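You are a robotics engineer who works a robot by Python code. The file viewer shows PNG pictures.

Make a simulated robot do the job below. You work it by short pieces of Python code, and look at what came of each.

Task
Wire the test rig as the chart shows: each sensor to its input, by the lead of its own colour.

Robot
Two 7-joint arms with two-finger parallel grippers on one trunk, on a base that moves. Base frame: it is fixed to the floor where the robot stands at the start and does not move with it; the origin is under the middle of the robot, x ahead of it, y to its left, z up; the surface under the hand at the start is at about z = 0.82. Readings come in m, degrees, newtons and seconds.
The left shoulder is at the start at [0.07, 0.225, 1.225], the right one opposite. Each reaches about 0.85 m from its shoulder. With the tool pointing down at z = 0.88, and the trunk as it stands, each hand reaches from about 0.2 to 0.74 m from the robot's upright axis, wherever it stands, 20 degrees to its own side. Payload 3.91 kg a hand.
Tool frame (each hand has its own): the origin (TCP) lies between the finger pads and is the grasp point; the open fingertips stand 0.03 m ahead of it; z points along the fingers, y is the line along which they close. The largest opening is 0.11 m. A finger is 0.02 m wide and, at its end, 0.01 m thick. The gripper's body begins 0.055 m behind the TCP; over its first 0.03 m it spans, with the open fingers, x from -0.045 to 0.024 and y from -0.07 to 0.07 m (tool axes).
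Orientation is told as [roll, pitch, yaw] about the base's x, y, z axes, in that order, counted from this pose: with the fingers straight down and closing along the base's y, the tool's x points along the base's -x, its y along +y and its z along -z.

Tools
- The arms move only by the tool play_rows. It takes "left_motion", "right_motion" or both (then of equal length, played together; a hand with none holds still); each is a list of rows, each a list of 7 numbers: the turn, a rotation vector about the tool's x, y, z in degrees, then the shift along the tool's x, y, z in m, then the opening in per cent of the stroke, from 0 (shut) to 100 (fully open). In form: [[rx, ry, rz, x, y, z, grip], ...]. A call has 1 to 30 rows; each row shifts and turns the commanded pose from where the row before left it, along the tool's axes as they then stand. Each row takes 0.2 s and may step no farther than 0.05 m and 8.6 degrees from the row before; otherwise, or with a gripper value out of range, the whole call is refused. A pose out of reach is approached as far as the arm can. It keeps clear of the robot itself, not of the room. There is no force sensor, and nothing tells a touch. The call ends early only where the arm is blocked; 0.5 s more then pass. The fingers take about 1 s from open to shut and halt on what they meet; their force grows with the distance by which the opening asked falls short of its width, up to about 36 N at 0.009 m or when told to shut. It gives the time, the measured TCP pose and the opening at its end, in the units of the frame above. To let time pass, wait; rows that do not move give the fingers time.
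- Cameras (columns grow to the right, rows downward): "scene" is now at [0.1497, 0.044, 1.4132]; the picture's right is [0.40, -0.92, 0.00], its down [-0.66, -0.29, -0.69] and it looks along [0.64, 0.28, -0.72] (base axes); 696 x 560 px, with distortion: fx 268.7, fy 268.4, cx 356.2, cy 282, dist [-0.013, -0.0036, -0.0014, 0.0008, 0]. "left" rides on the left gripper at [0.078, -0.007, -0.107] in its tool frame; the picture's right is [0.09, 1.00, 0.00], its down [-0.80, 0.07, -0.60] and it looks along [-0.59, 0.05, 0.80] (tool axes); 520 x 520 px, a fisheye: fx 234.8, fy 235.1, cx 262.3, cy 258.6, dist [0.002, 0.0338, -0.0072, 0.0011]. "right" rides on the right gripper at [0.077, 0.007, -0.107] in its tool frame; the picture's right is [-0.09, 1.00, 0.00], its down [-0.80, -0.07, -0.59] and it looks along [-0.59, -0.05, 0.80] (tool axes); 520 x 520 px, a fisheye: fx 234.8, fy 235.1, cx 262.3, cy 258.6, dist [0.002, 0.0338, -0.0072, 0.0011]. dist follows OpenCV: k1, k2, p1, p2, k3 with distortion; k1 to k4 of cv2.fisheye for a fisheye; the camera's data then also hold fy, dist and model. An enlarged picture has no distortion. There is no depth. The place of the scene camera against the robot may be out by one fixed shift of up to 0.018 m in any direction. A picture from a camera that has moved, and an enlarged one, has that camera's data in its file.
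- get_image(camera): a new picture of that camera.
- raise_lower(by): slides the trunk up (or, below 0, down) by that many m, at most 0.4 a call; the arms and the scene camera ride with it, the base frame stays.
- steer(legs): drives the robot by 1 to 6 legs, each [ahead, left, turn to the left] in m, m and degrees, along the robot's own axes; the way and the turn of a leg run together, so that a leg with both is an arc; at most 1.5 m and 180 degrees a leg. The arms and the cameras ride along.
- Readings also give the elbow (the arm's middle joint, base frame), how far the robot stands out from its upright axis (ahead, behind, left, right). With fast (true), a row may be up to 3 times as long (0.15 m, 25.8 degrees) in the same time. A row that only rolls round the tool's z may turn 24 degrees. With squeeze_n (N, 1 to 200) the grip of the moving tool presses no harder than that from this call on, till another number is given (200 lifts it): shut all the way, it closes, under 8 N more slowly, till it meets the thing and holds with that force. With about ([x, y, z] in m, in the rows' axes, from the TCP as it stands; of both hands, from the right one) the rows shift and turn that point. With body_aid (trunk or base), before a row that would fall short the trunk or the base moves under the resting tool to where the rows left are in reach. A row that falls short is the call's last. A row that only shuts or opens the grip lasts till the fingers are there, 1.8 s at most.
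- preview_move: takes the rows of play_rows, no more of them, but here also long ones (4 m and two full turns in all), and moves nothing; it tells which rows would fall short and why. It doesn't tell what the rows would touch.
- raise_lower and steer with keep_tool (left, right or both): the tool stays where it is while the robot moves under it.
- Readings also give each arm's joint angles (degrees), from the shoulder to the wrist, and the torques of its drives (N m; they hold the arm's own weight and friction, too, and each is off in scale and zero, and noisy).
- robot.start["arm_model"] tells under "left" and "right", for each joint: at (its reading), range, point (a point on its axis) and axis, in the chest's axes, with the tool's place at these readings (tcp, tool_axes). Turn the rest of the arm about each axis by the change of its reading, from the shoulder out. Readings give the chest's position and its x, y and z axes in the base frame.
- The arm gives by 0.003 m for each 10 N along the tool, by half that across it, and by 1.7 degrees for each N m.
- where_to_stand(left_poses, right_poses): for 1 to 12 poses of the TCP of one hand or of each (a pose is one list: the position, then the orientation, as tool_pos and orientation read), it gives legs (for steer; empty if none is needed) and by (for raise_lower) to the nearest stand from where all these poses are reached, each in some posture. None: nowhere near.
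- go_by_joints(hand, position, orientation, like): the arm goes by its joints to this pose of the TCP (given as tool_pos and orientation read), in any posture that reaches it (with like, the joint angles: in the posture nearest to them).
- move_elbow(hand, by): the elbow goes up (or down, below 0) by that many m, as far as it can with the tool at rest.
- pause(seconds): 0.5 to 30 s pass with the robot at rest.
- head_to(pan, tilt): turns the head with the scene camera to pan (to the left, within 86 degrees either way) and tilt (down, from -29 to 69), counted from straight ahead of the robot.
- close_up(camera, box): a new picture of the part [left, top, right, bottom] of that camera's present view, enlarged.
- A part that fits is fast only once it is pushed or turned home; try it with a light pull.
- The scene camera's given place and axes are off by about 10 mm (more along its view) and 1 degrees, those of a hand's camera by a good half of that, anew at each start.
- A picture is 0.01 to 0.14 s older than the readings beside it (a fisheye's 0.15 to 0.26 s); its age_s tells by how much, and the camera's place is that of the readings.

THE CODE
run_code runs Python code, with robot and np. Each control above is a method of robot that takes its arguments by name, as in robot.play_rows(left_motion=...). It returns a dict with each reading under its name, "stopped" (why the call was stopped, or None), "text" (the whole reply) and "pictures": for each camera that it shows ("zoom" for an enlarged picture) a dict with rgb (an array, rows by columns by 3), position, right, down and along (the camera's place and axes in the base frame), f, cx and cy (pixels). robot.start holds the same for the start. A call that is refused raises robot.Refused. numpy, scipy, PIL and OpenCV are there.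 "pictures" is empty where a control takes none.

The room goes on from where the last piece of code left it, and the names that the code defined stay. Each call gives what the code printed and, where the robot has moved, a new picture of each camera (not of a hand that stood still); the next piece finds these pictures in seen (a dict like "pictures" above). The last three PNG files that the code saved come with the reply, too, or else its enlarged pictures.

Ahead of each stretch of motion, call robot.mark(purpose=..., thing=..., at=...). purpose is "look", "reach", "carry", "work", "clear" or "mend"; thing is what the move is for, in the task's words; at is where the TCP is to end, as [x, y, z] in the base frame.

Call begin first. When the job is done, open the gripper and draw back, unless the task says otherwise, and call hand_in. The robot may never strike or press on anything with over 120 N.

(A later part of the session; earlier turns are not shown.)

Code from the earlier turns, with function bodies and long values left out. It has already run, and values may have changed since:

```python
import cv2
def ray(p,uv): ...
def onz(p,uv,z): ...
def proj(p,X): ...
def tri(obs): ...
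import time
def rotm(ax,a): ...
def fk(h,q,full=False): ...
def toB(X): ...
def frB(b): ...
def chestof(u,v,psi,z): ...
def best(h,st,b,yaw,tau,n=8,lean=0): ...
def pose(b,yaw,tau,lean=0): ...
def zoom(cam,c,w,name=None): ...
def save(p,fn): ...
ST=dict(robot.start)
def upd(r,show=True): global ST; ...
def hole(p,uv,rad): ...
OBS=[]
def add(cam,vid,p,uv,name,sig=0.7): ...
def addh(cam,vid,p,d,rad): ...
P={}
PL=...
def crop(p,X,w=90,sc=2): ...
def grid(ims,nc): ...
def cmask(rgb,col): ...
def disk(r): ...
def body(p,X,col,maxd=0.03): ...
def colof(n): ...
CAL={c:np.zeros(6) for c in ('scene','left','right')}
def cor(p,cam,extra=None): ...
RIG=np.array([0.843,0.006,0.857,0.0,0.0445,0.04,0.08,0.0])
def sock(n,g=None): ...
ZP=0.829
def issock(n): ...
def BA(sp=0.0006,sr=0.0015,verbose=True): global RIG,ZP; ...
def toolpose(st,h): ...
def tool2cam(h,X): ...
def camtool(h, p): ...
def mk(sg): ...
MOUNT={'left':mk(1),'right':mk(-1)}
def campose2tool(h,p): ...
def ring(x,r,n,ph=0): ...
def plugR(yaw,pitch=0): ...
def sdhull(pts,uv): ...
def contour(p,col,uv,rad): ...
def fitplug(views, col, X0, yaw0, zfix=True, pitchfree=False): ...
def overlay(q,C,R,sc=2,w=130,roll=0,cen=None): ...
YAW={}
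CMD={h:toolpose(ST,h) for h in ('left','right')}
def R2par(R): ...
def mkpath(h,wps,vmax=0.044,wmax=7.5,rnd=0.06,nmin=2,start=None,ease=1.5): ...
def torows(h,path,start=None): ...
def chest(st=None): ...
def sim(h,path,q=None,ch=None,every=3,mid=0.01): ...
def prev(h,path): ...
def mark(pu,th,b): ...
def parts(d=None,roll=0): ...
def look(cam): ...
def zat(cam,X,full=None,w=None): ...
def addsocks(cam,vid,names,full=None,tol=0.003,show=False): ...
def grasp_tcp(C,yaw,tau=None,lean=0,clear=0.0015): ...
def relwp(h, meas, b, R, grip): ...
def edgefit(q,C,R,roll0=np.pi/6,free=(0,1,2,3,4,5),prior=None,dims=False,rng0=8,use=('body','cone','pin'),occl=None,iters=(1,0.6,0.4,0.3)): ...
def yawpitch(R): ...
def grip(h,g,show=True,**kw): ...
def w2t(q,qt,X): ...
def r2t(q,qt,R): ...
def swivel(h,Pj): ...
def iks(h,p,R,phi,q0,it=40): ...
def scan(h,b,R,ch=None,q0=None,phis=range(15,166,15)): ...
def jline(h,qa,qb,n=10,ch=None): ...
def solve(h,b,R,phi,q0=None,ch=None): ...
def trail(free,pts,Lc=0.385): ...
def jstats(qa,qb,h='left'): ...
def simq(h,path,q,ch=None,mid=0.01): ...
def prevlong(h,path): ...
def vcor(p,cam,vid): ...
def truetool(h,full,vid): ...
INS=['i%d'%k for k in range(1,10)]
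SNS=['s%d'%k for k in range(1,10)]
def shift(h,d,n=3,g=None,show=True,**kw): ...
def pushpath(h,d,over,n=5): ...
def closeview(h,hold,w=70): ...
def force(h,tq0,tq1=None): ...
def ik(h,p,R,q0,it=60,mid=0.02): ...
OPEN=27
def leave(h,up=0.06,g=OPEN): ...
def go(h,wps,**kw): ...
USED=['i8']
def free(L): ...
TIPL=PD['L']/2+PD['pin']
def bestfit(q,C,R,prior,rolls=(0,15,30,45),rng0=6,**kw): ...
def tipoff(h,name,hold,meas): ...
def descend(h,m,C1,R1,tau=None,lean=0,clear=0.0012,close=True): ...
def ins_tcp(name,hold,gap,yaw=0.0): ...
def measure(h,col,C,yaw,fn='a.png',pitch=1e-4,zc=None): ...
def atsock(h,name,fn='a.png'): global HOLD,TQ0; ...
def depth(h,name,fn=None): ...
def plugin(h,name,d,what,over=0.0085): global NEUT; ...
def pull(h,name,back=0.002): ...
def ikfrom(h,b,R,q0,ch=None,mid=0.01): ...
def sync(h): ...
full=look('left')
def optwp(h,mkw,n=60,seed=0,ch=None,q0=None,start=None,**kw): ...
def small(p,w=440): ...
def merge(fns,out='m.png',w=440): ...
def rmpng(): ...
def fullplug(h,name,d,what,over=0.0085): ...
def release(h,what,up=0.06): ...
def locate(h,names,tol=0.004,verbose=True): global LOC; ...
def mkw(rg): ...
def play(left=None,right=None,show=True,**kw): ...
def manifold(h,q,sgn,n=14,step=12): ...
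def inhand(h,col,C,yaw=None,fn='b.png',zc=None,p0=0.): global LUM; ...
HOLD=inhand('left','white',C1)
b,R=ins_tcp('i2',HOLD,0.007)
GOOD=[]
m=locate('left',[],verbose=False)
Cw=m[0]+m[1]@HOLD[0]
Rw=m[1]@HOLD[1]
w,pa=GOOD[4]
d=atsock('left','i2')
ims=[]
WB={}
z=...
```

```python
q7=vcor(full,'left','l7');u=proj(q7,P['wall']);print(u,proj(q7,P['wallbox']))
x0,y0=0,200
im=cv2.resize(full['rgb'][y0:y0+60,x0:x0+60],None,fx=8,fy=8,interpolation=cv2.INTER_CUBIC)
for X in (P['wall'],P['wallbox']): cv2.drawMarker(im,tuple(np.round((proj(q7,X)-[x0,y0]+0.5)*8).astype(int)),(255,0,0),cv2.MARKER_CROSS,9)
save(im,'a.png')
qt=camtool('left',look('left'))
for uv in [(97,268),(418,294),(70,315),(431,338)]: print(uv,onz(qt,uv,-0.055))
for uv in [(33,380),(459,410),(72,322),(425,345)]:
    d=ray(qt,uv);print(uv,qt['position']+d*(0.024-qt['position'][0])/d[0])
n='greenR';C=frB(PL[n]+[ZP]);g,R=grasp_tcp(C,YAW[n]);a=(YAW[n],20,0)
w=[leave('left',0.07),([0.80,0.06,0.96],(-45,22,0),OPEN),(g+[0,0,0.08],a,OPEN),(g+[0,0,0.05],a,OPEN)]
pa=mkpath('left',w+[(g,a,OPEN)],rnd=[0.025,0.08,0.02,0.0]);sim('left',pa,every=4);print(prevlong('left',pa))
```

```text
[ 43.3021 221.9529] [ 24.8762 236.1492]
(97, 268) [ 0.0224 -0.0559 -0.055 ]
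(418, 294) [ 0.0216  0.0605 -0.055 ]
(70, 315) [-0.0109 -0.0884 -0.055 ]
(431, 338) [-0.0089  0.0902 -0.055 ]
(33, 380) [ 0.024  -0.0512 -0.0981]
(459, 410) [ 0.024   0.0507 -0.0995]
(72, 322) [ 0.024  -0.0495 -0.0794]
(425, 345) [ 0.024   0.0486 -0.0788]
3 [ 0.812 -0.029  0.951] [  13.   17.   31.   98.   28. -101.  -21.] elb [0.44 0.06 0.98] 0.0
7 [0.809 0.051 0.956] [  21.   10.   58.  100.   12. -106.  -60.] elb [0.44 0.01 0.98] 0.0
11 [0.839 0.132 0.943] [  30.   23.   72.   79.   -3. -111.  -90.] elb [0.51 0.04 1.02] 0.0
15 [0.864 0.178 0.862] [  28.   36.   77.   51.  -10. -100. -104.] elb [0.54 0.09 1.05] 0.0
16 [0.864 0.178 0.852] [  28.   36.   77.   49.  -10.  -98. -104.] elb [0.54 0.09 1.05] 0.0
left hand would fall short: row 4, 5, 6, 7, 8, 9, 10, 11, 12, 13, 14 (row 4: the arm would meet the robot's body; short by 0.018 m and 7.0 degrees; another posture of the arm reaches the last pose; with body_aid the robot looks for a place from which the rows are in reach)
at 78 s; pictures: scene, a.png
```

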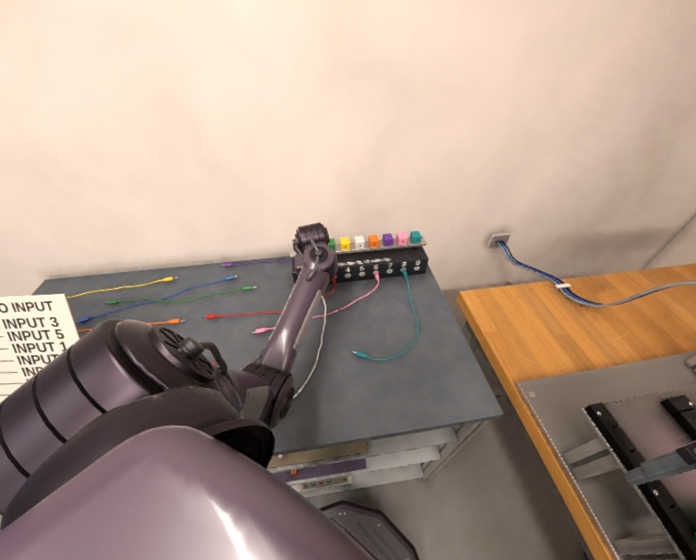

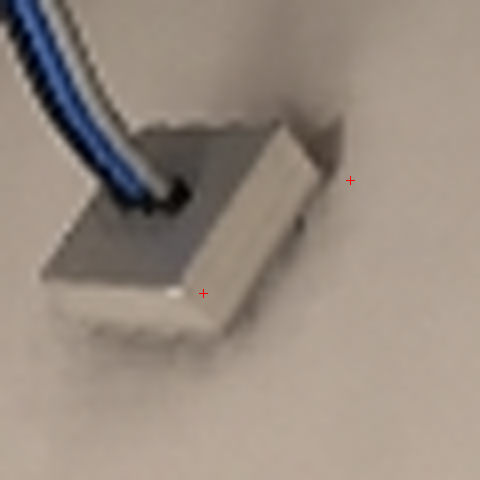

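```python
add('left','l7',full,(39.6,221.6),'wall',0.5);add('left','l7',full,(21.4,235.9),'wallbox',0.5)
for nm,uv in (('wall',(39.6,221.6)),('wallbox',(21.4,235.9))):
    ob=[(vcor(o[2],o[0],o[1]),o[3]) for o in OBS if o[4]==nm];X,e=tri(ob);print(nm,toB(X),np.round(e,4))
def camgap(h,q):
    p,R,Pj,A=fk(h,q,True);c=p+R@(MOUNT[h][0]+[0.01,0,-0.015]);d=Pj[4]-Pj[3];t=np.clip((c-Pj[3])@d/(d@d),0,1);return np.linalg.norm(c-Pj[3]-t*d)
q_,e,mg,ez,Q=simq('left',pa,np.array(ST['left_joint angles']));print([round(camgap('left',x),3) for x in Q])
for x in ([11.0,14.8,23.0,91.2,35.8,-92.3,-8.4],[0.2,-9.0,-14.6,105.1,32.9,-88.4,-56.8]): print(camgap('left',x))
def search(h,mkw,n=40,seed=0,tail=None,ntry=8,**kw):
    rg=np.random.default_rng(seed);out=[];q0=np.array(ST[h+'_joint angles'])
    for i in range(n):
        w=mkw(rg);pa=mkpath(h,w,**kw);pt=pa+(mkpath(h,tail,start=pa[-1][:2],vmax=0.025,ease=0) if tail else [])
        q,e,mg,ez,Q=simq(h,pt,q0);cg=min(camgap(h,x) for x in Q)
        if e<0.001 and ez>0.93 and Q[:,1].min()>-5: out.append((min(mg,15)+min(0,cg-0.095)*1000-0.5*len(pa)-0.15*abs(np.diff(Q,axis=0)).max()-0.03*sum(abs(x[1][1]-20)+abs(x[1][2]) for x in w),w,pa,pt,Q,mg,cg,ez))
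    out.sort(key=lambda x:-x[0])
    for s_,w,pa,pt,Q,mg,cg,ez in out[:ntry]:
        t=prevlong(h,pt)
        if 'every row' in t:
            print('path',len(pa),'rows, margin',round(mg),'camgap',round(cg,3),'elbow z',round(ez,2),'q end',Q[len(pa)-1].round(),[np.round(x[1]).tolist() for x in w]);return w,pa,Q
        print('  no:',round(cg,3),t[:110])
    print('NO PATH',len(out));return None
def mkw(rg):
    b0=toB(CMD['left'][0])
    return [(b0+[-0.004,0,0.06],(0,rg.uniform(17,28),0),OPEN),([rg.uniform(.78,.82),rg.uniform(0.03,.1),0.94],(rg.uniform(-50,-20),rg.uniform(25,45),rg.uniform(-5,20)),OPEN),(g+[0,0,0.075],(a[0]+5,20,rg.uniform(0,10)),OPEN),(g+[0,0,0.05],a,OPEN)]
o=search('left',mkw,30,tail=[(g,a,OPEN)],rnd=[0.025,0.08,0.015])
```

```text
wall [ 1.0252 -0.733   0.7703] [0.0008 0.0005 0.0003]
wallbox [ 1.0071 -0.737   0.8262] [0.0005 0.0007 0.0002]
[np.float64(0.065), np.float64(0.058), np.float64(0.051), np.float64(0.054), np.float64(0.061), np.float64(0.071), np.float64(0.081), np.float64(0.09), np.float64(0.097), np.float64(0.104), np.float64(0.11), np.float64(0.115), np.float64(0.121), np.float64(0.126), np.float64(0.132), np.float64(0.136), np.float64(0.137)]
0.06558284644443502
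0.1001433608962219
path 17 rows, margin 9 camgap 0.068 elbow z 0.96 q end [  31.   36.   78.   55.  -18. -106.  -97.] [[0.0, 28.0, 0.0], [-27.0, 35.0, 8.0], [-83.0, 20.0, 8.0], [-88.0, 20.0, 0.0]]
at 78 s; pictures: scene
```

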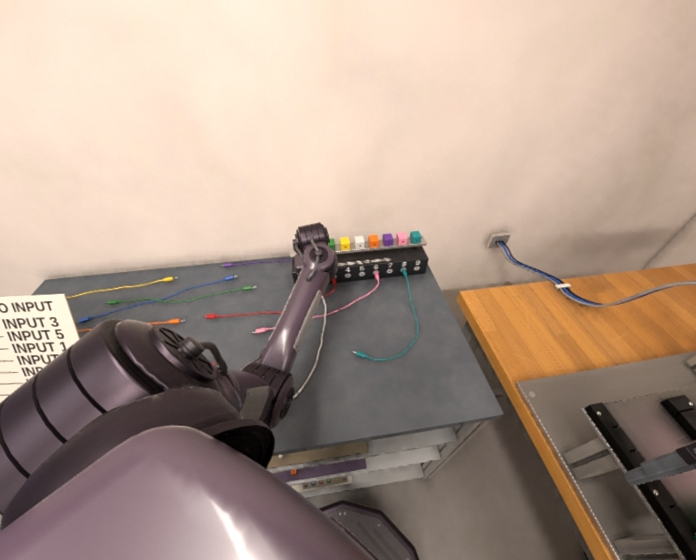

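```python
w,pa,Q=o
def reach(h,w,pa,what_rel,what,g,**kw):
    release(h,what_rel);mark('reach',what,g)
    pa=[(p,R,float(OPEN)) for p,R,_ in pa];return play(**{h:pa})
r=reach('left',w,pa,'white plug in input 2','green lead, first plug',g)
time.sleep(0.6);LUM=False;m,C1,R1,ROLL,q=measure('left','green',C,YAW[n]);merge(['a.png'],w=500)
```

```text
t 83.1 stopped None
  left B [0.863  0.1783 0.9005] ori [  0.1    -20.2    -88.5846] w 0.0296 q [30.7, 35.9, 78.9, 56.1, -19.6, -106.5, -96.5] elb [0.5391 0.0873 1.0546]
  robot B [ 0.099  -0.0283] -51.2 chest z 1.2507
   left meas-cmd mm [-1.  -0.2 -2. ]
locate [] res None corr [-0.  -0.  -0.  -0.2  0.3  0. ]
plug [0.8611 0.1634 0.8254] [-87.9  -0. ] roll -22 med 0.28 195 32 | free z [0.8611 0.161  0.8222] [-87.9   1.4] 0.18
tool z true/read/cam/cmd [0.9003 0.9005 0.9    0.9025]
at 83 s; pictures: scene, left, m.png
```

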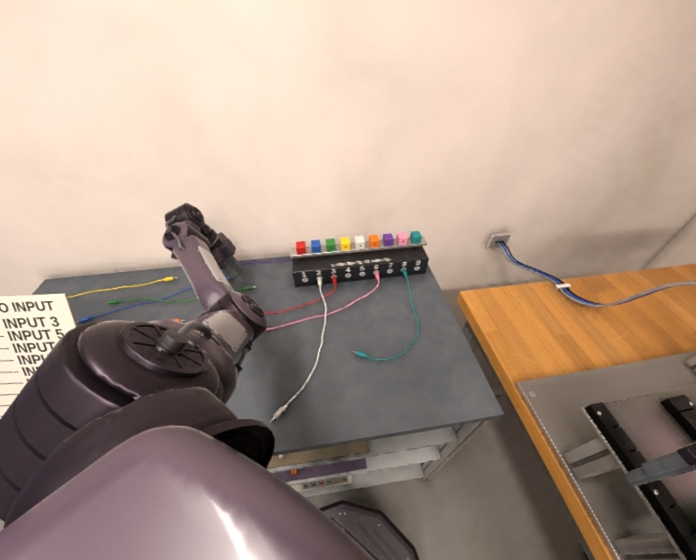

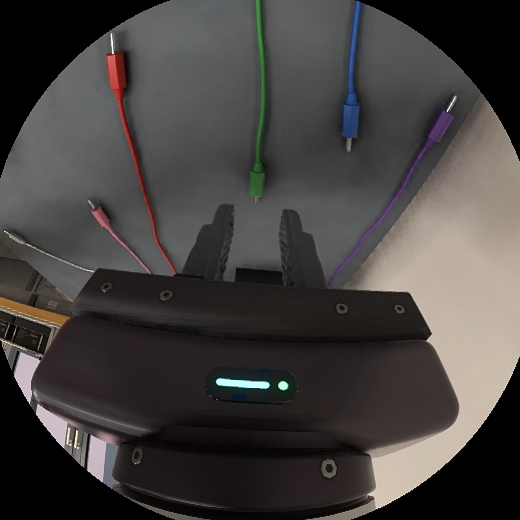

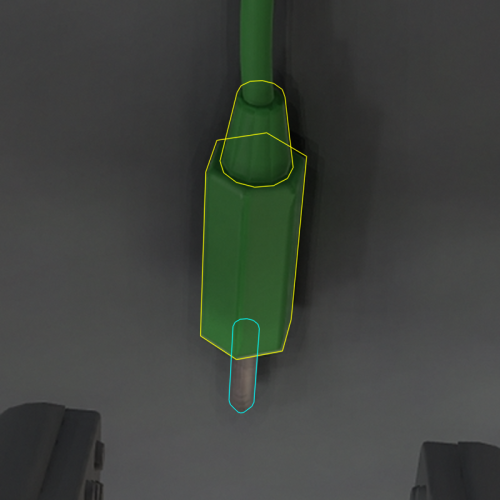

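```python
def spot(h,col,b,yaw,fn=None):
    C_=frB(list(b[:2])+[ZP]);z=zat(h,C_,LOC['full'] if h!='scene' else None);q_=cor(z,h,CAL[h]+(LOC['x'] if h!='scene' else 0))
    X,y,_,e=fitplug([q_],col,C_,yaw);print(col,toB(X),round(y,1),round(e,2))
    if fn: save(overlay(q_,X,plugR(np.radians(y)),2,110),fn)
    return X,y
for nm,yw in (('purpleL',90),('blueR',-73)):
    X,y=spot('left',colof(nm),PL[nm],yw);PL[nm]=list(toB(X)[:2]);YAW[nm]=y
qq=cor(LOC['full'],'left',CAL['left']+LOC['x']);print('back edge',toB(onz(qq,(477,93),ZP-0.006)),toB(onz(qq,(340,280),ZP-0.006)))
XR,yR=spot('left','red',toB(onz(qq,(117,72),ZP)),90)
print('pitch bias',yawpitch(edgefit(q,C1,R1,ROLL,prior=[.002,.001,1e-6,.1,.04,.02],rng0=4)[1]))
r=descend('left',m,C1,R1)
HOLD=inhand('left','green',C1)
b,R=ins_tcp('i1',HOLD,0.007);a=tuple(R2par(R));c=toB(CMD['left'][0])
def mkw(rg):
    return [(c+[0,0,0.04],(-88,20,rg.uniform(0,8)),0),([0.785,0.05,0.92],(rg.uniform(-55,-30),rg.uniform(25,40),rg.uniform(0,20)),0),(b+[-0.045,0.005,0.015],(a[0]-5,rg.uniform(22,32),rg.uniform(0,8)),0),(b,a,0)]
def pushtail(b,a): return [(b+[0.030,0,0],a,0)]
o=search('left',mkw,30,tail=pushtail(b,a),rnd=[0.02,0.06,0.025])
```

```text
purple [0.9837 0.2476 0.8254] 89.8 0.15
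blue [0.917  0.2294 0.8254] -74.2 0.16
back edge [1.0059 0.2823 0.8194] [0.9951 0.0064 0.8194]
red [0.7619 0.2528 0.8254] 85.7 0.18
pitch bias (np.float64(-87.91558768207642), np.float64(-0.9290156907182177))
t 85.1 stopped None
  left B [0.8633 0.1778 0.8533] ori [  0.     -19.8    -87.9846] w 0.0107 q [27.4, 35.6, 79.3, 50.4, -19.5, -99.1, -96.6] elb [0.5347 0.0931 1.0449]
  robot B [ 0.099  -0.0283] -51.2 chest z 1.2507
   left meas-cmd mm [ 1.9  1.2 -1.1]
locate [] res None corr [-0.  -0.  -0.   0.5 -0.2 -0.7]
plug [0.8635 0.1628 0.8256] [-87.7   0.2] roll 39 med 0.43 203 25 tool z [0.8531 0.8533 0.8529 0.8544]
hold [-0.0042  0.0001  0.0307] [-0.9428  0.001   0.3332] tip [-0.0284  0.0001  0.0392]
path 16 rows, margin 14 camgap 0.07 elbow z 0.95 q end [  8.  12.  31.  95.  30. -89. -11.] [[-88.0, 20.0, 7.0], [-42.0, 30.0, 20.0], [-5.0, 25.0, 1.0], [0.0, 19.0, 0.0]]
at 85 s; pictures: scene, left, b.png
```

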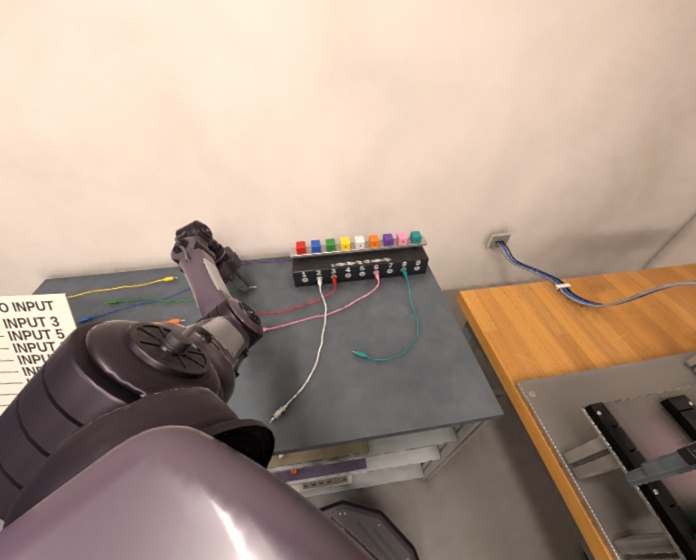

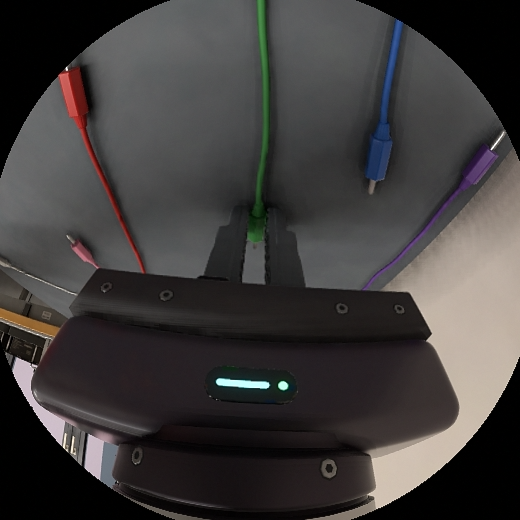

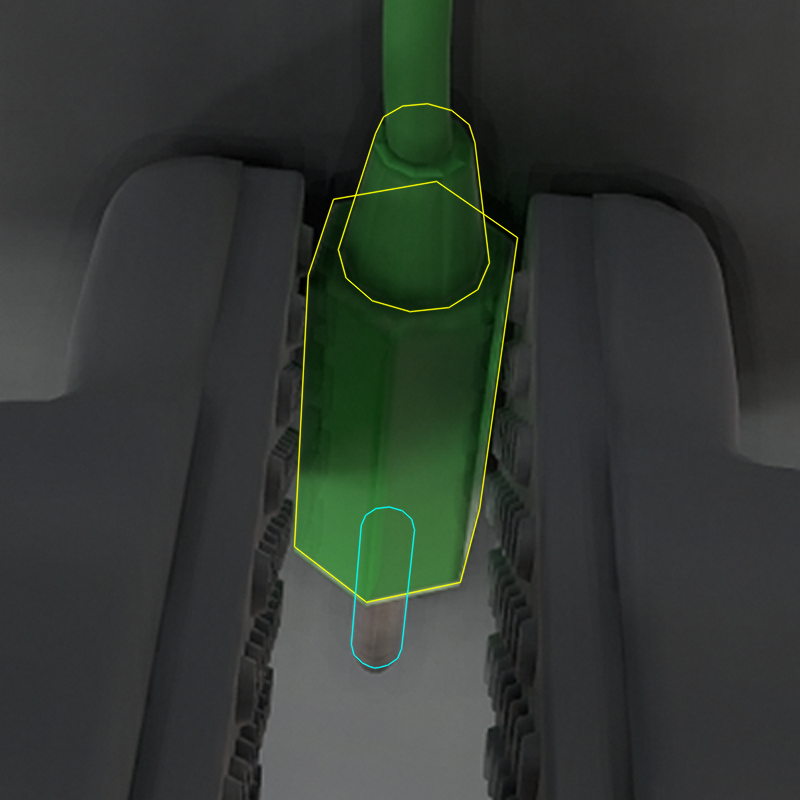

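```python
w,pa,Q=o
mark('carry','green lead, plug to input 1',b)
r=play(left=pa);d=atsock('left','i1');merge(['a.png'],w=500)
```

```text
t 88.8 stopped None
  left B [ 0.8002 -0.0181  0.8753] ori [  0.2    -19.2     -0.1846] w 0.0107 q [7.3, 11.5, 32.2, 95.8, 28.3, -89.6, -10.2] elb [0.4018 0.0619 0.9634]
  robot B [ 0.099  -0.0283] -51.2 chest z 1.2506
   left meas-cmd mm [-0.8 -0.4 -1.5]
locate ['i1', 'i4', 'i5', 's6'] res [0.  0.4 0.4 0.1] corr [ 0.1  0.3  0.  -0.6 -1.1 -0.1]
in-hand tip change mm [-0.38 -0.22  0.13] 0.5 20
i1 tip-socket mm [-6.91 -0.31 -3.06] axis yaw,pitch [-0.24 -0.27] meas-cmd [ 0.2 -0.1 -2.9]
at 89 s; pictures: scene, left, m.png
```

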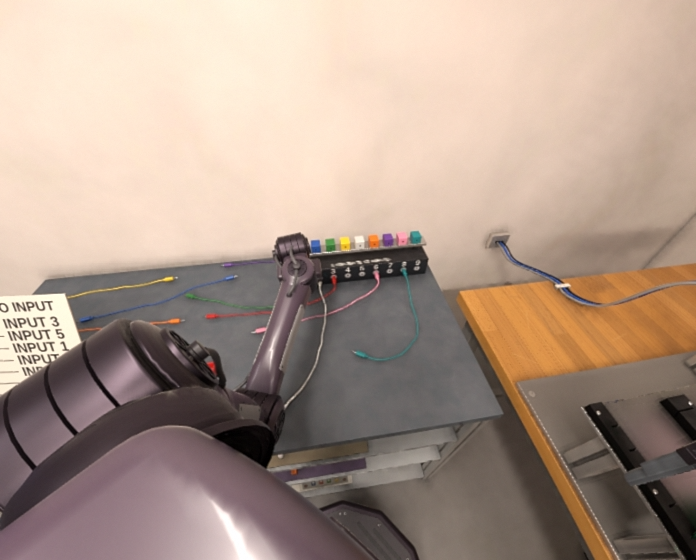

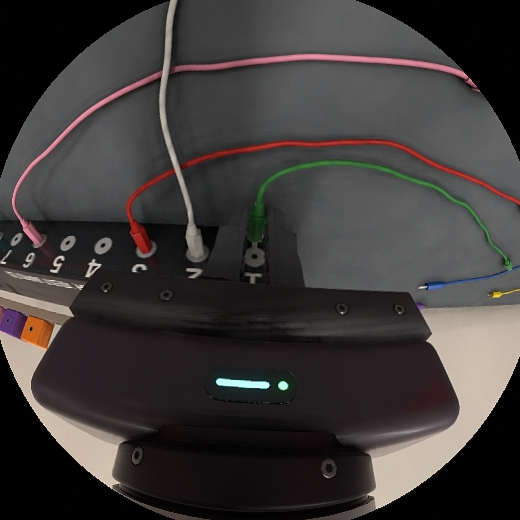

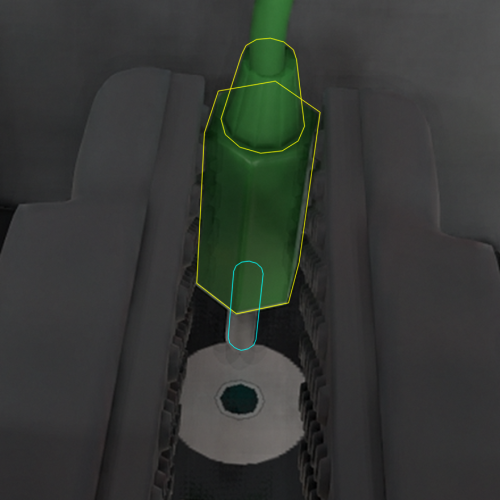

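```python
def plugin(h,name,d,what,over=0.0085):
    global NEUT
    p,R=CMD[h];a=plugR(RIG[3])[:,0];lat=frB([0,-d[1],-d[2]]);gap=-d[0]
    NEUT=p+lat+a*(gap+0.0139)
    mark('work',what,toB(NEUT))
    ss=(gap*0.25,gap*0.55,gap*0.9,gap+0.002,gap+0.0055) if np.linalg.norm(lat)>0.002 else (gap*0.3,gap*0.7,gap+0.002,gap+0.0055)
    r=play(**{h:[(p+lat+a*s,R,0.) for s in ss]},show=False)
    d1,F,m=depth(h,name,'a.png')
    if d1[0]<0.0018 or F[0]>8: print('DID NOT ENTER FREELY');return False
    p1=CMD[h][0]
    r=play(**{h:[(p1+(NEUT+a*over-p1)*s,R,0.) for s in (0.3,0.6,0.85,1)]},show=False)
    d2,F,m=depth(h,name,'b.png')
    return d2,F
fullplug('left','i1',d,'green plug into input 1');print(ST['left_joint angles'])
```

```text
i1 tip-socket mm [3.71 0.22 0.15] axis yaw,pitch [-0.11 -0.62] meas-cmd [-1.4 -0.  -2.5]
   F [ 2.4 -0.7  3.1] n 3
i1 tip-socket mm [14.06  0.26 -0.29] axis yaw,pitch [ 0.1  -1.42] meas-cmd [-7.6 -0.2 -2.4]
   F [15.7 -3.2  2.6] n 3
i1 tip-socket mm [15.13 -0.21 -0.68] axis yaw,pitch [-0.03 -0.39] meas-cmd [ 3.  -0.5 -3.5]
   F [-2.3 -1.   3.6] n 3
SEATED i1
[10.7, 13.3, 32.8, 91.4, 27.2, -89.0, -10.3]
at 92 s; pictures: scene, left, m.png
```

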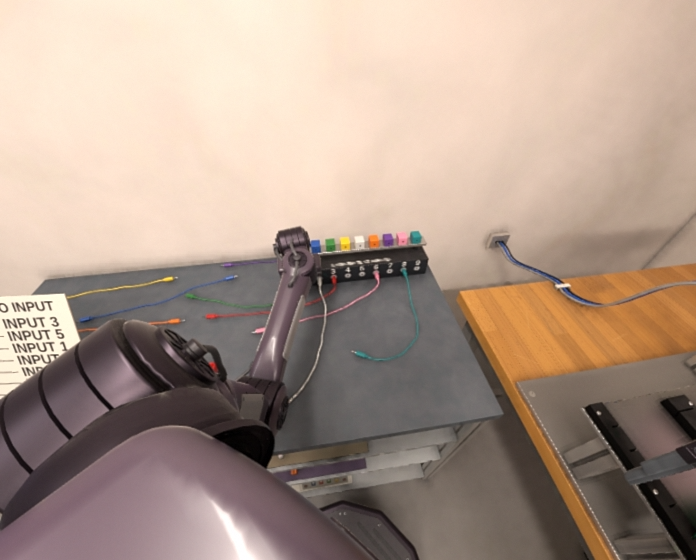

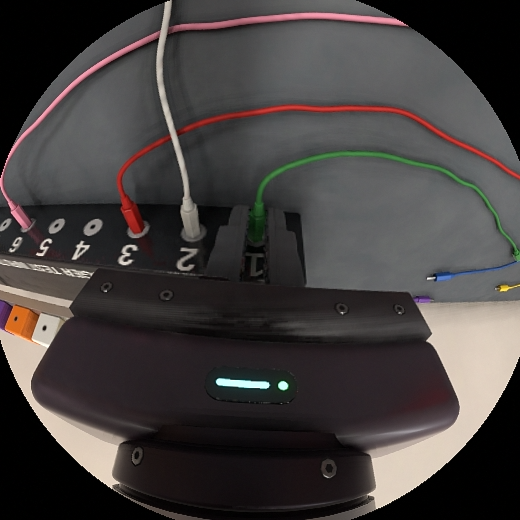

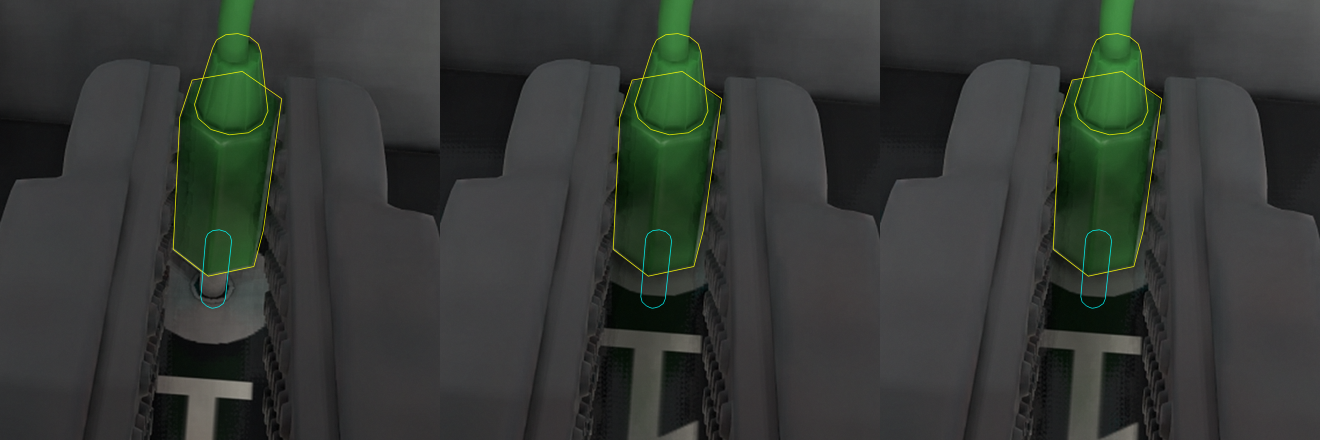

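```python
def plan_reach(h,C,yaw,via=None,tau=20,n=30,up=0.06,pre=0.05,seed=0):
    g,R=grasp_tcp(C,yaw,tau);a=(yaw,tau,0);b0=toB(CMD[h][0]);a0=R2par(CMD[h][1])
    def mkw(rg):
        mid=np.array(via if via is not None else np.r_[(b0[:2]+g[:2])/2,max(b0[2]+up,0.94)])+rg.uniform(-.02,.02,3)*[1,1,0.3]
        return [(b0+[-0.006,0,up],(a0[0],rg.uniform(a0[1],a0[1]+10),0),OPEN),(mid,(yaw*rg.uniform(.35,.7),rg.uniform(20,42),rg.uniform(-18,18)),OPEN),(g+[0,0,pre+0.025],(yaw*0.95,tau+rg.uniform(0,5),rg.uniform(-8,8)),OPEN),(g+[0,0,pre],a,OPEN)]
    return g,search(h,mkw,n,seed,tail=[(g,a,OPEN)],rnd=[0.025,0.08,0.015])
g,o=plan_reach('left',XR,yR,via=[0.77,0.1,0.94])
if o:
    r=reach('left',o[0],o[1],'green plug in input 1','red lead, second plug',g)
    time.sleep(0.6);LUM=False;m,C1,R1,ROLL,q=measure('left','red',XR,yR);merge(['a.png'],w=500)
```

```text
path 16 rows, margin 4 camgap 0.071 elbow z 0.96 q end [ -14.   34.   42.   88.   51. -109.   45.] [[0.0, 29.0, 0.0], [34.0, 39.0, -16.0], [81.0, 22.0, -1.0], [86.0, 20.0, 0.0]]
t 96.6 stopped None
  left B [0.7621 0.2403 0.9008] ori [  0.2    -19.8     85.6154] w 0.0296 q [-15.7, 36.6, 39.2, 87.0, 59.6, -111.6, 39.6] elb [0.4292 0.2149 1.0203]
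  robot B [ 0.099  -0.0283] -51.2 chest z 1.2508
   left meas-cmd mm [ 1.2  0.7 -1.7]
locate [] res None corr [-0.  -0.  -0.  -0.6  0.2  0.3]
plug [0.7636 0.2533 0.8254] [86. -0.] roll 11 med 0.26 191 26 | free z [0.7637 0.2554 0.8227] [86.   0.9] 0.31
tool z true/read/cam/cmd [0.9008 0.9008 0.9008 0.9025]
at 97 s; pictures: scene, left, m.png
```

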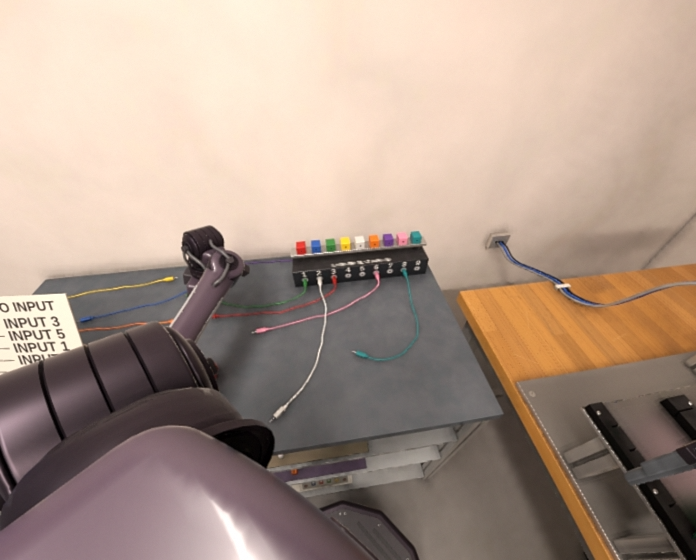

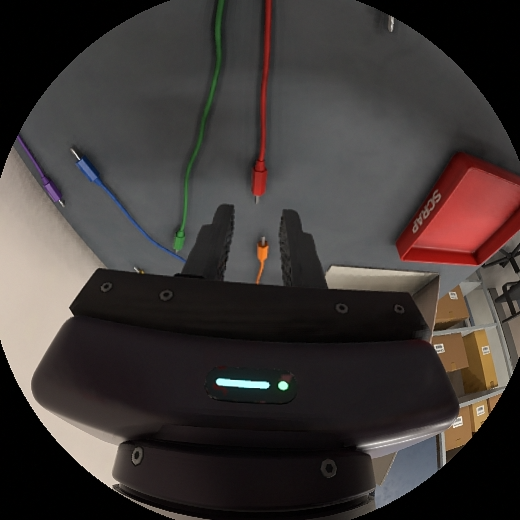

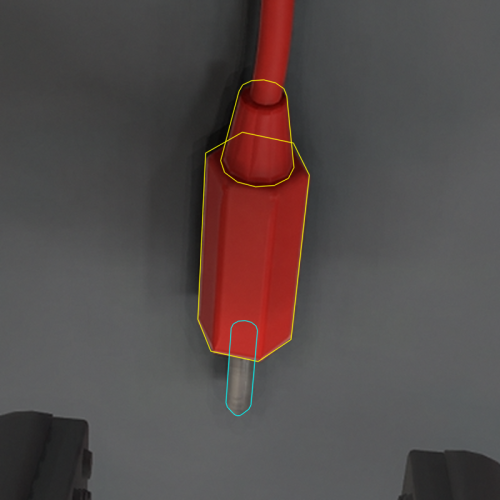

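```python
def nomhold(tau):
    t=np.radians(tau);g_,R_=grasp_tcp(frB([0,0,ZP]),0,tau,clear=0.0012);ct=R_.T@(frB([0,0,ZP])-frB(g_));return (ct,R_.T@plugR(0),0)
def carry_w(h,name,hold,vias,lift=0.04,back=0.05,start=None):
    b,R=ins_tcp(name,hold,0.007);a=tuple(R2par(R));p0,R0_=start or CMD[h];c=toB(p0);a0=R2par(R0_)
    def mkw(rg):
        w=[(c+[0,0,lift],(a0[0],a0[1]+rg.uniform(0,8),rg.uniform(-8,8)),0)]
        for i,v in enumerate(vias):
            f=1-(i+1)/(len(vias)+1);w.append((np.array(v)+rg.uniform(-.015,.015,3),(a0[0]*np.clip(f+rg.uniform(-.2,.2),0,1),rg.uniform(22,50),rg.uniform(-20,20)),0))
        return w+[(b+[-back,0,0.012],(a[0],a[1]+rg.uniform(2,12),rg.uniform(-8,8)),0),(b,a,0)]
    return b,a,mkw,[0.02]+[0.08]*len(vias)+[0.025]
for tau in (20,27):
    b,a,mkw,rnd=carry_w('left','s1',nomhold(tau),[[0.70,0.05,1.02]],lift=0.01);print(tau,b)
    o=search('left',mkw,30,tail=pushtail(b,a),rnd=rnd,ntry=5)
```

```text
20 [ 0.8418 -0.0175  0.9581]
path 17 rows, margin 6 camgap 0.057 elbow z 0.97 q end [ 16.  20.  32.  93.  19. -98.  -2.] [[86.0, 27.0, -8.0], [32.0, 46.0, 2.0], [0.0, 25.0, -1.0], [0.0, 20.0, 0.0]]
27 [ 0.8385 -0.0175  0.9578]
path 17 rows, margin 4 camgap 0.068 elbow z 0.97 q end [ 11.  17.  34.  98.  10. -92.   6.] [[86.0, 21.0, -2.0], [39.0, 46.0, -1.0], [0.0, 38.0, 4.0], [0.0, 27.0, 0.0]]
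at 97 s; pictures: scene
```

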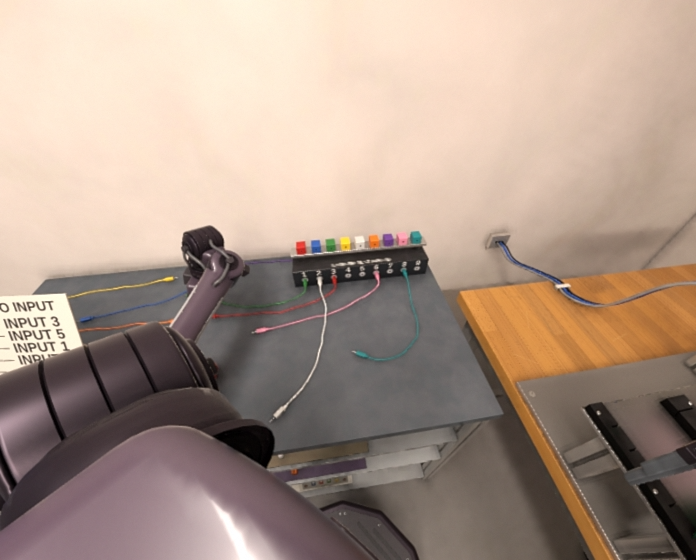

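```python
GB=0.0018
def pbias(q,C1,R1,ROLL):
    v=yawpitch(edgefit(q,C1,R1,ROLL,prior=[.002,.001,1e-6,.1,.04,.02],rng0=4)[1])[1];print('pitch bias',round(v,2));return v
pbias(q,C1,R1,ROLL)
def inhand(h,col,C,yaw=None,fn='b.png',zc=None,p0=0.):
    global LUM
    time.sleep(0.6);m=locate(h,free(INS)+free(SNS))
    z=zat(h,C,LOC['full']);q=cor(z,h,CAL[h]+LOC['x']);LUM=col=='white'
    ct=m[1].T@(C-m[0]);ct[1]=-0.0001;X=m[0]+m[1]@ct;z0=ZP if zc is None else zc;X[2]=z0
    y=R2par(m[1])[0];out=[]
    for s_,pt in ((-0.0015,0),(0.0015,0),(0,0),(0,3),(0,-3)):
        for r0 in (5,21,39,53):
            R0p=plugR(np.radians(y),np.radians(pt+p0))
            out.append(edgefit(q,X+plugR(np.radians(y))[:,0]*s_,R0p,np.radians(r0),prior=[.003,.001,1e-6,.12,.06,.02],rng0=7,iters=(1,0.6,0.35)))
    C2,R2,ro,inf=min(out,key=lambda o:o[3]['med']+40/o[3]['n'])
    for it in range(3):
        pt=np.radians(yawpitch(R2)[1]-p0);zt=z0+0.012*abs(np.sin(pt));dr=C2-q['position'];C2=q['position']+dr*(zt-q['position'][2])/dr[2]
        C2,R2,ro,inf=edgefit(q,C2,R2,ro,prior=[.002,.001,1e-6,.1,.04,.02],rng0=4,iters=(1,0.6))
    print('plug',toB(C2),np.round(yawpitch(R2),1),'roll',round(np.degrees(ro)),'med',round(inf['med'],2),inf['n'],inf['npin'],'tool z',np.round([m[0][2],ST[h+'_tool_pos'][2],campose2tool(h,LOC['full'])[0][2],CMD[h][0][2]],4))
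    save(small(overlay(q,C2,R2,2,200,ro),600),fn)
    H=(m[1].T@(C2-m[0]),m[1].T@R2,ro);print('hold',H[0],H[1][:,0],'tip',H[0]+H[1][:,0]*TIPL);return H
r=descend('left',m,C1,R1,tau=24)
HOLD=inhand('left','red',C1)
b,a,mkw,rnd=carry_w('left','s1',HOLD,[[0.70,0.04,1.02]]);o=search('left',mkw,30,tail=pushtail(b,a),rnd=rnd)
```

```text
pitch bias -1.39
t 98.8 stopped None
  left B [0.7615 0.2389 0.8519] ori [  0.2    -24.2     86.0154] w 0.0107 q [-11.5, 32.9, 34.8, 80.8, 60.0, -101.5, 41.3] elb [0.4248 0.1937 1.0055]
  robot B [ 0.099  -0.0283] -51.2 chest z 1.2508
   left meas-cmd mm [-0.5 -0.1 -1.8]
locate [] res None corr [-0.  -0.  -0.   0.8 -0.1  0.7]
plug [0.7633 0.2533 0.8255] [86.2 -0.7] roll 5 med 0.64 143 19 tool z [0.8524 0.8519 0.8528 0.8537]
hold [-0.0027 -0.      0.0306] [-0.908   0.001   0.4189] tip [-0.026  -0.      0.0414]
path 17 rows, margin 9 camgap 0.063 elbow z 0.97 q end [ 13.  19.  31.  96.  24. -94.  -6.] [[86.0, 27.0, -3.0], [40.0, 47.0, -17.0], [0.0, 34.0, 5.0], [0.0, 25.0, -0.0]]
at 99 s; pictures: scene, left, b.png
```

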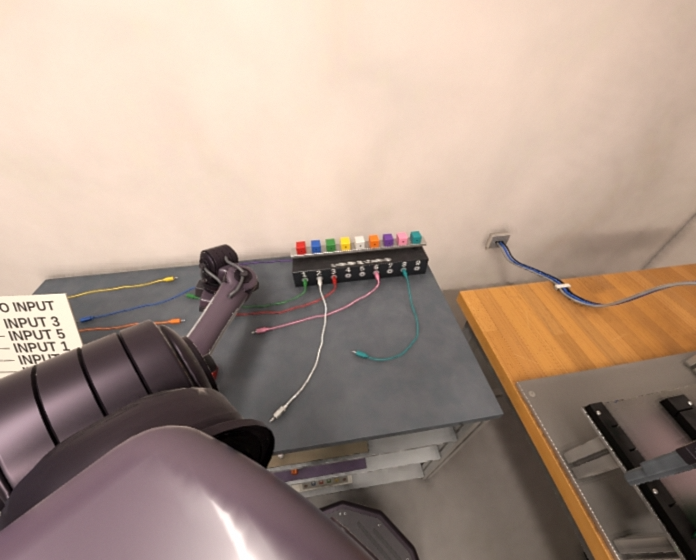

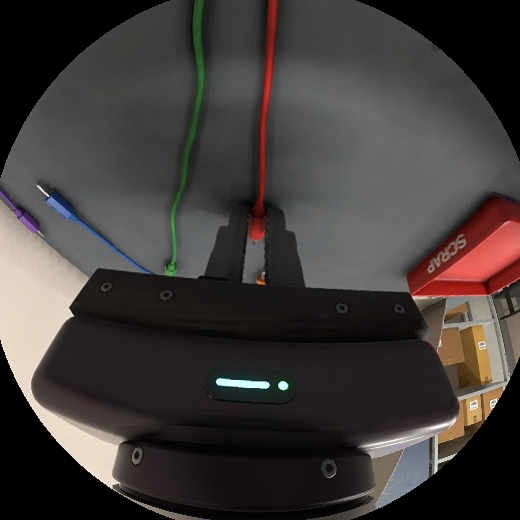

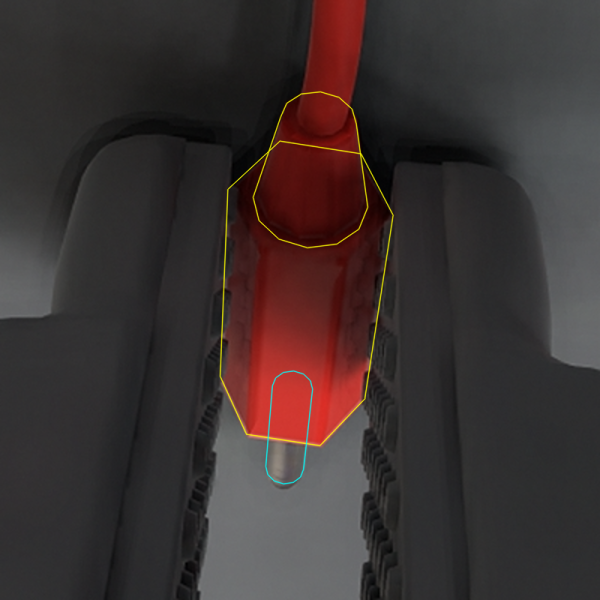

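```python
def pinfix(h,H,dp=0.6,fn='b.png'):
    z=closeview(h,H);qt=camtool(h,z);Ct,Rt,ro=H
    R2=Rt@rotm([0,1,0],-np.radians(dp))
    C2=Ct+Rt[:,2]*0.012*np.sin(np.radians(dp))*0.5
    C3,R3,ro3,inf=edgefit(qt,C2,R2,ro,prior=[.002,.0007,1e-6,1e-4,1e-5,1e-4],rng0=5,use=('pin',))
    print('tip',Ct+Rt[:,0]*TIPL,'->',C3+R3[:,0]*TIPL,round(inf['med'],2),inf['n'])
    save(small(overlay(qt,C3,R3,3,170,ro),600),fn);return (C3,R3,ro)
HOLD=pinfix('left',HOLD)
b,a,mkw,rnd=carry_w('left','s1',HOLD,[[0.70,0.04,1.02]]);o=search('left',mkw,30,tail=pushtail(b,a),rnd=rnd)
if o:
    mark('carry','red lead, plug to the red sensor',b)
    r=play(left=o[1]);d=atsock('left','s1');merge(['b.png','a.png'],w=550)
```

```text
tip [-0.026  -0.      0.0414] -> [-0.0264  0.0001  0.0412] 1.2 19
path 17 rows, margin 9 camgap 0.062 elbow z 0.97 q end [ 13.  19.  31.  96.  24. -95.  -6.] [[86.0, 27.0, -3.0], [40.0, 47.0, -17.0], [0.0, 33.0, 5.0], [0.0, 24.0, 0.0]]
t 103.4 stopped None
  left B [ 0.8401 -0.0174  0.9574] ori [  0.2    -24.2     -0.2846] w 0.0107 q [13.3, 16.8, 37.2, 97.9, -0.3, -94.9, 12.1] elb [0.44   0.0588 0.9758]
  robot B [ 0.099  -0.0283] -51.2 chest z 1.2504
   left meas-cmd mm [ 0.3  0.2 -0.6]
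locate ['i4', 'i5', 's1', 's2', 's3', 's4', 's5', 's6'] res [0.3 0.6 0.6 0.5 0.6 0.3 0.3 0.2] corr [-0.9  0.6 -0.8 -0.1 -0.1  0.1]
in-hand tip change mm [-0.12  0.1   0.06] 0.53 19
s1 tip-socket mm [-6.75 -1.43 -1.96] axis yaw,pitch [-0.1  -0.18] meas-cmd [ 0.3 -1.3 -1.8]
at 103 s; pictures: scene, left, m.png
```

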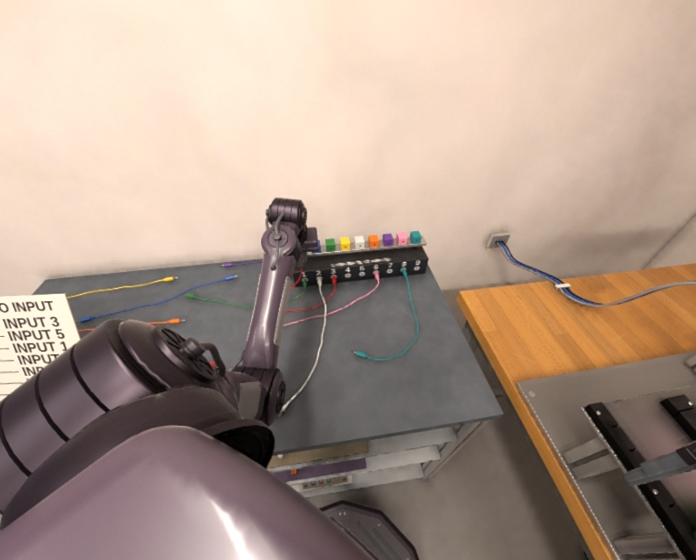

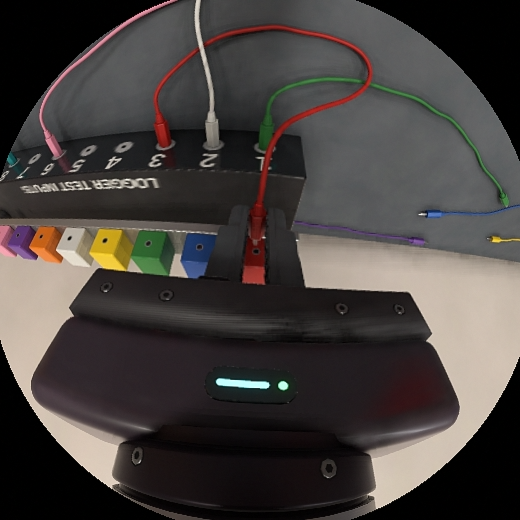

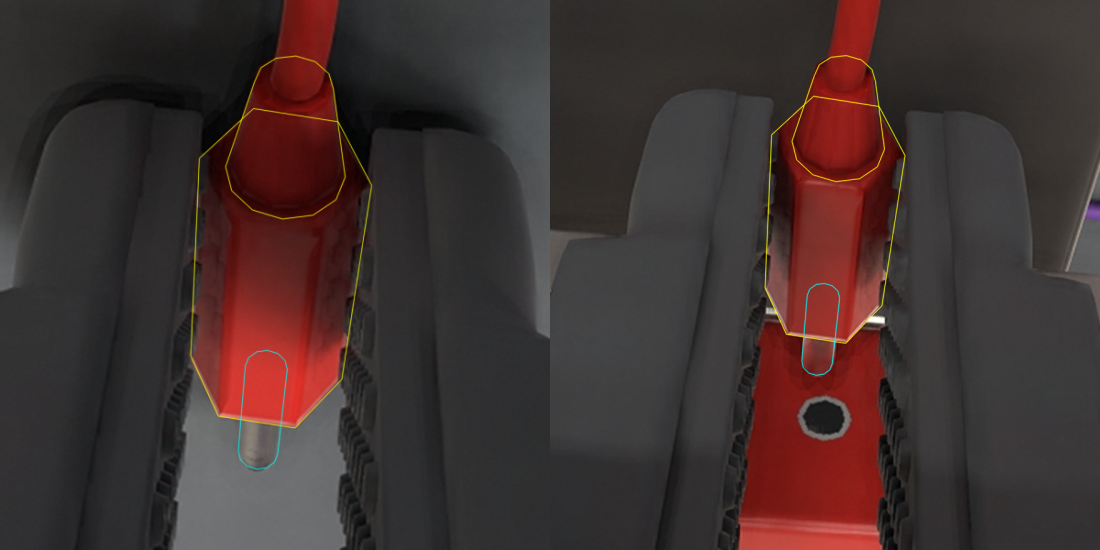

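```python
addsocks('left','l8',['i4','i5','s1','s2','s3','s4','s5','s6'],LOC['full']);_=BA(sp=0.0008,verbose=False);print(CAL['left'],RIG,ZP)
d=atsock('left','s1')
fullplug('left','s1',d,'red plug into the red sensor');print(ST['left_joint angles'])
```

```text
l8 [('i4', array([-0.8, -1.4])), ('i5', array([-1.3, -1.8])), ('s1', array([-0.7, -0.5])), ('s2', array([ 0.2, -0.3])), ('s3', array([ 0.1, -0.9])), ('s4', array([-0.4, -1.1])), ('s5', array([-0.9, -1.2])), ('s6', array([-0.9, -1.1]))]
[-0.0024 -0.0046 -0.0103  0.0042  0.0059  0.0037] [ 0.8478 -0.0175  0.8493  0.0016  0.045   0.04    0.082  -0.    ] 0.8253867095989007
locate ['i4', 'i5', 's1', 's2', 's3', 's4', 's5', 's6'] res [0.2 0.5 0.6 0.5 0.5 0.2 0.3 0.2] corr [-0.6  0.6 -0.7 -0.1 -0.1  0.1]
in-hand tip change mm [-0.12  0.1   0.05] 0.51 19
s1 tip-socket mm [-6.78 -1.43 -1.95] axis yaw,pitch [-0.11 -0.19] meas-cmd [ 0.3 -1.3 -1.8]
s1 tip-socket mm [ 3.2  -0.19 -0.12] axis yaw,pitch [-0.18 -0.46] meas-cmd [-1.8 -1.4 -1.8]
   F [3.1 1.2 1.1] n 7
s1 tip-socket mm [14.21  0.02 -0.1 ] axis yaw,pitch [ 0.03 -1.32] meas-cmd [-7.3 -1.5 -1.1]
   F [16.5 -1.2  1.5] n 7
s1 tip-socket mm [14.17  0.06 -0.13] axis yaw,pitch [ 0.01 -0.22] meas-cmd [ 2.1 -1.4 -1.9]
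   F [-1.2 -0.2 -0.4] n 7
SEATED s1
[16.2, 18.9, 37.2, 93.3, -0.6, -93.7, 11.5]
at 107 s; pictures: scene, left, m.png
```

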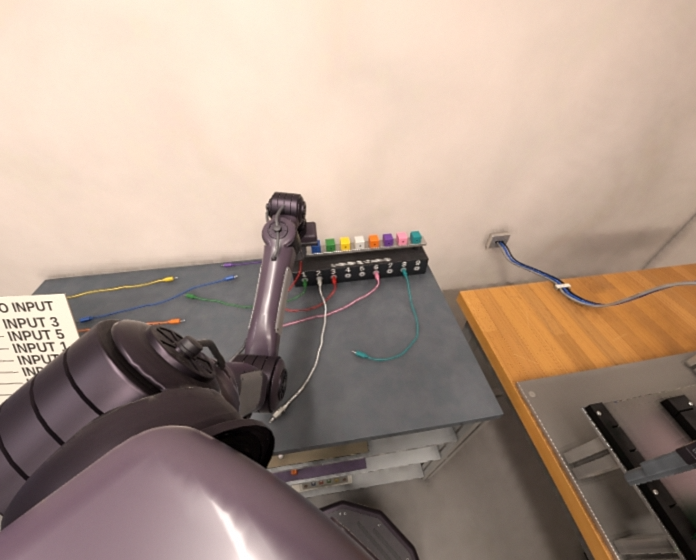

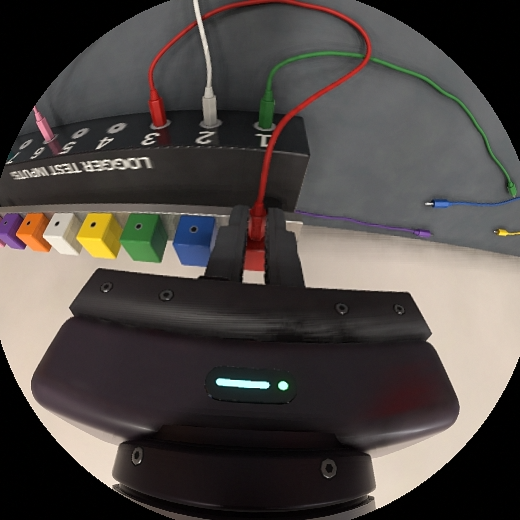

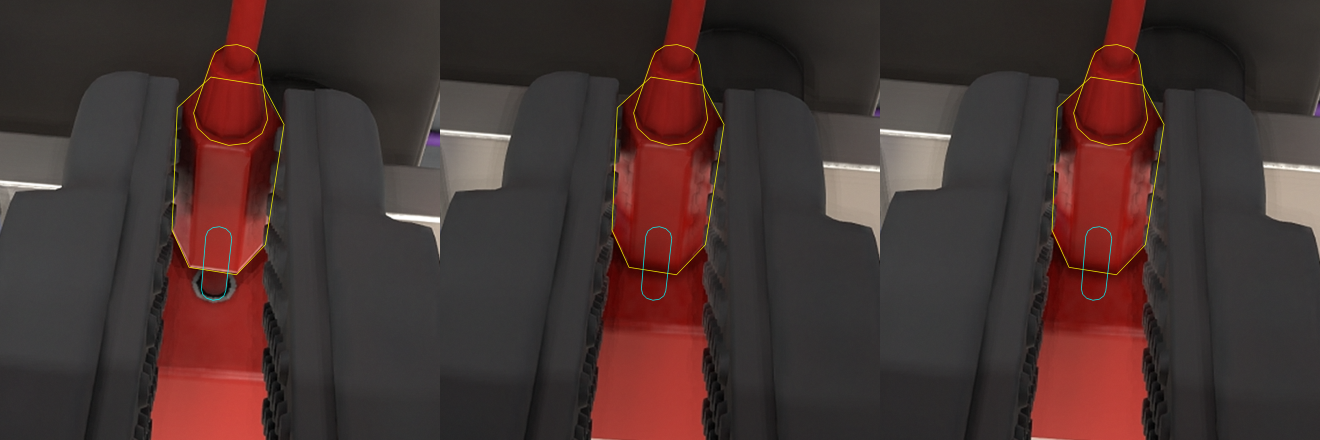

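```python
def fullplug(h,name,d,what,over=0.0085):
    rmpng();o=plugin(h,name,d,what,over);ok=False
    if o and o[0][0]>0.0133 and o[1][0]>13:
        d3,F,m=pull(h,name,0.002)
        if d3[0]>0.0132: USED.append(name);ok=True
    print('SEATED' if ok else 'CHECK',name,ST[h+'_joint angles']);merge(['a.png','b.png','c.png'],w=340);return ok
XG,yG=spot('scene','green',toB(onz(cor(look('scene'),'scene'),(191,297),ZP)),75,'c.png')
g,o=plan_reach('left',XG,yG,via=[0.82,0.15,0.98],tau=22,up=0.045)
if o:
    r=reach('left',o[0],o[1],'red plug in the red sensor','green lead, second plug',g)
    time.sleep(0.6);LUM=False;m,C1,R1,ROLL,q=measure('left','green',XG,yG);pbias(q,C1,R1,ROLL);merge(['c.png','a.png'],w=400)
```

```text
green [0.8531 0.3352 0.8254] 65.7 0.15
path 13 rows, margin 20 camgap 0.069 elbow z 0.98 q end [  1.  37.  59.  68.  18. -88.  36.] [[0.0, 34.0, 0.0], [31.0, 32.0, 3.0], [62.0, 26.0, -6.0], [66.0, 22.0, 0.0]]
t 110.4 stopped None
  left B [0.8488 0.3232 0.9009] ori [  0.1    -22.2     65.8154] w 0.0295 q [1.1, 37.1, 58.6, 68.3, 19.3, -88.2, 35.3] elb [0.4753 0.169  1.021 ]
  robot B [ 0.099  -0.0283] -51.2 chest z 1.2505
   left meas-cmd mm [ 1.1 -0.1 -1.5]
locate [] res None corr [-0.  -0.  -0.   0.3  0.2 -0.1]
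plug [0.8536 0.3378 0.8254] [66.1 -0. ] roll 9 med 0.17 189 31 | free z [0.8539 0.3384 0.8245] [66.1  0.3] 0.24
tool z true/read/cam/cmd [0.9007 0.9009 0.9006 0.9024]
pitch bias -0.75
at 110 s; pictures: scene, left, m.png
```

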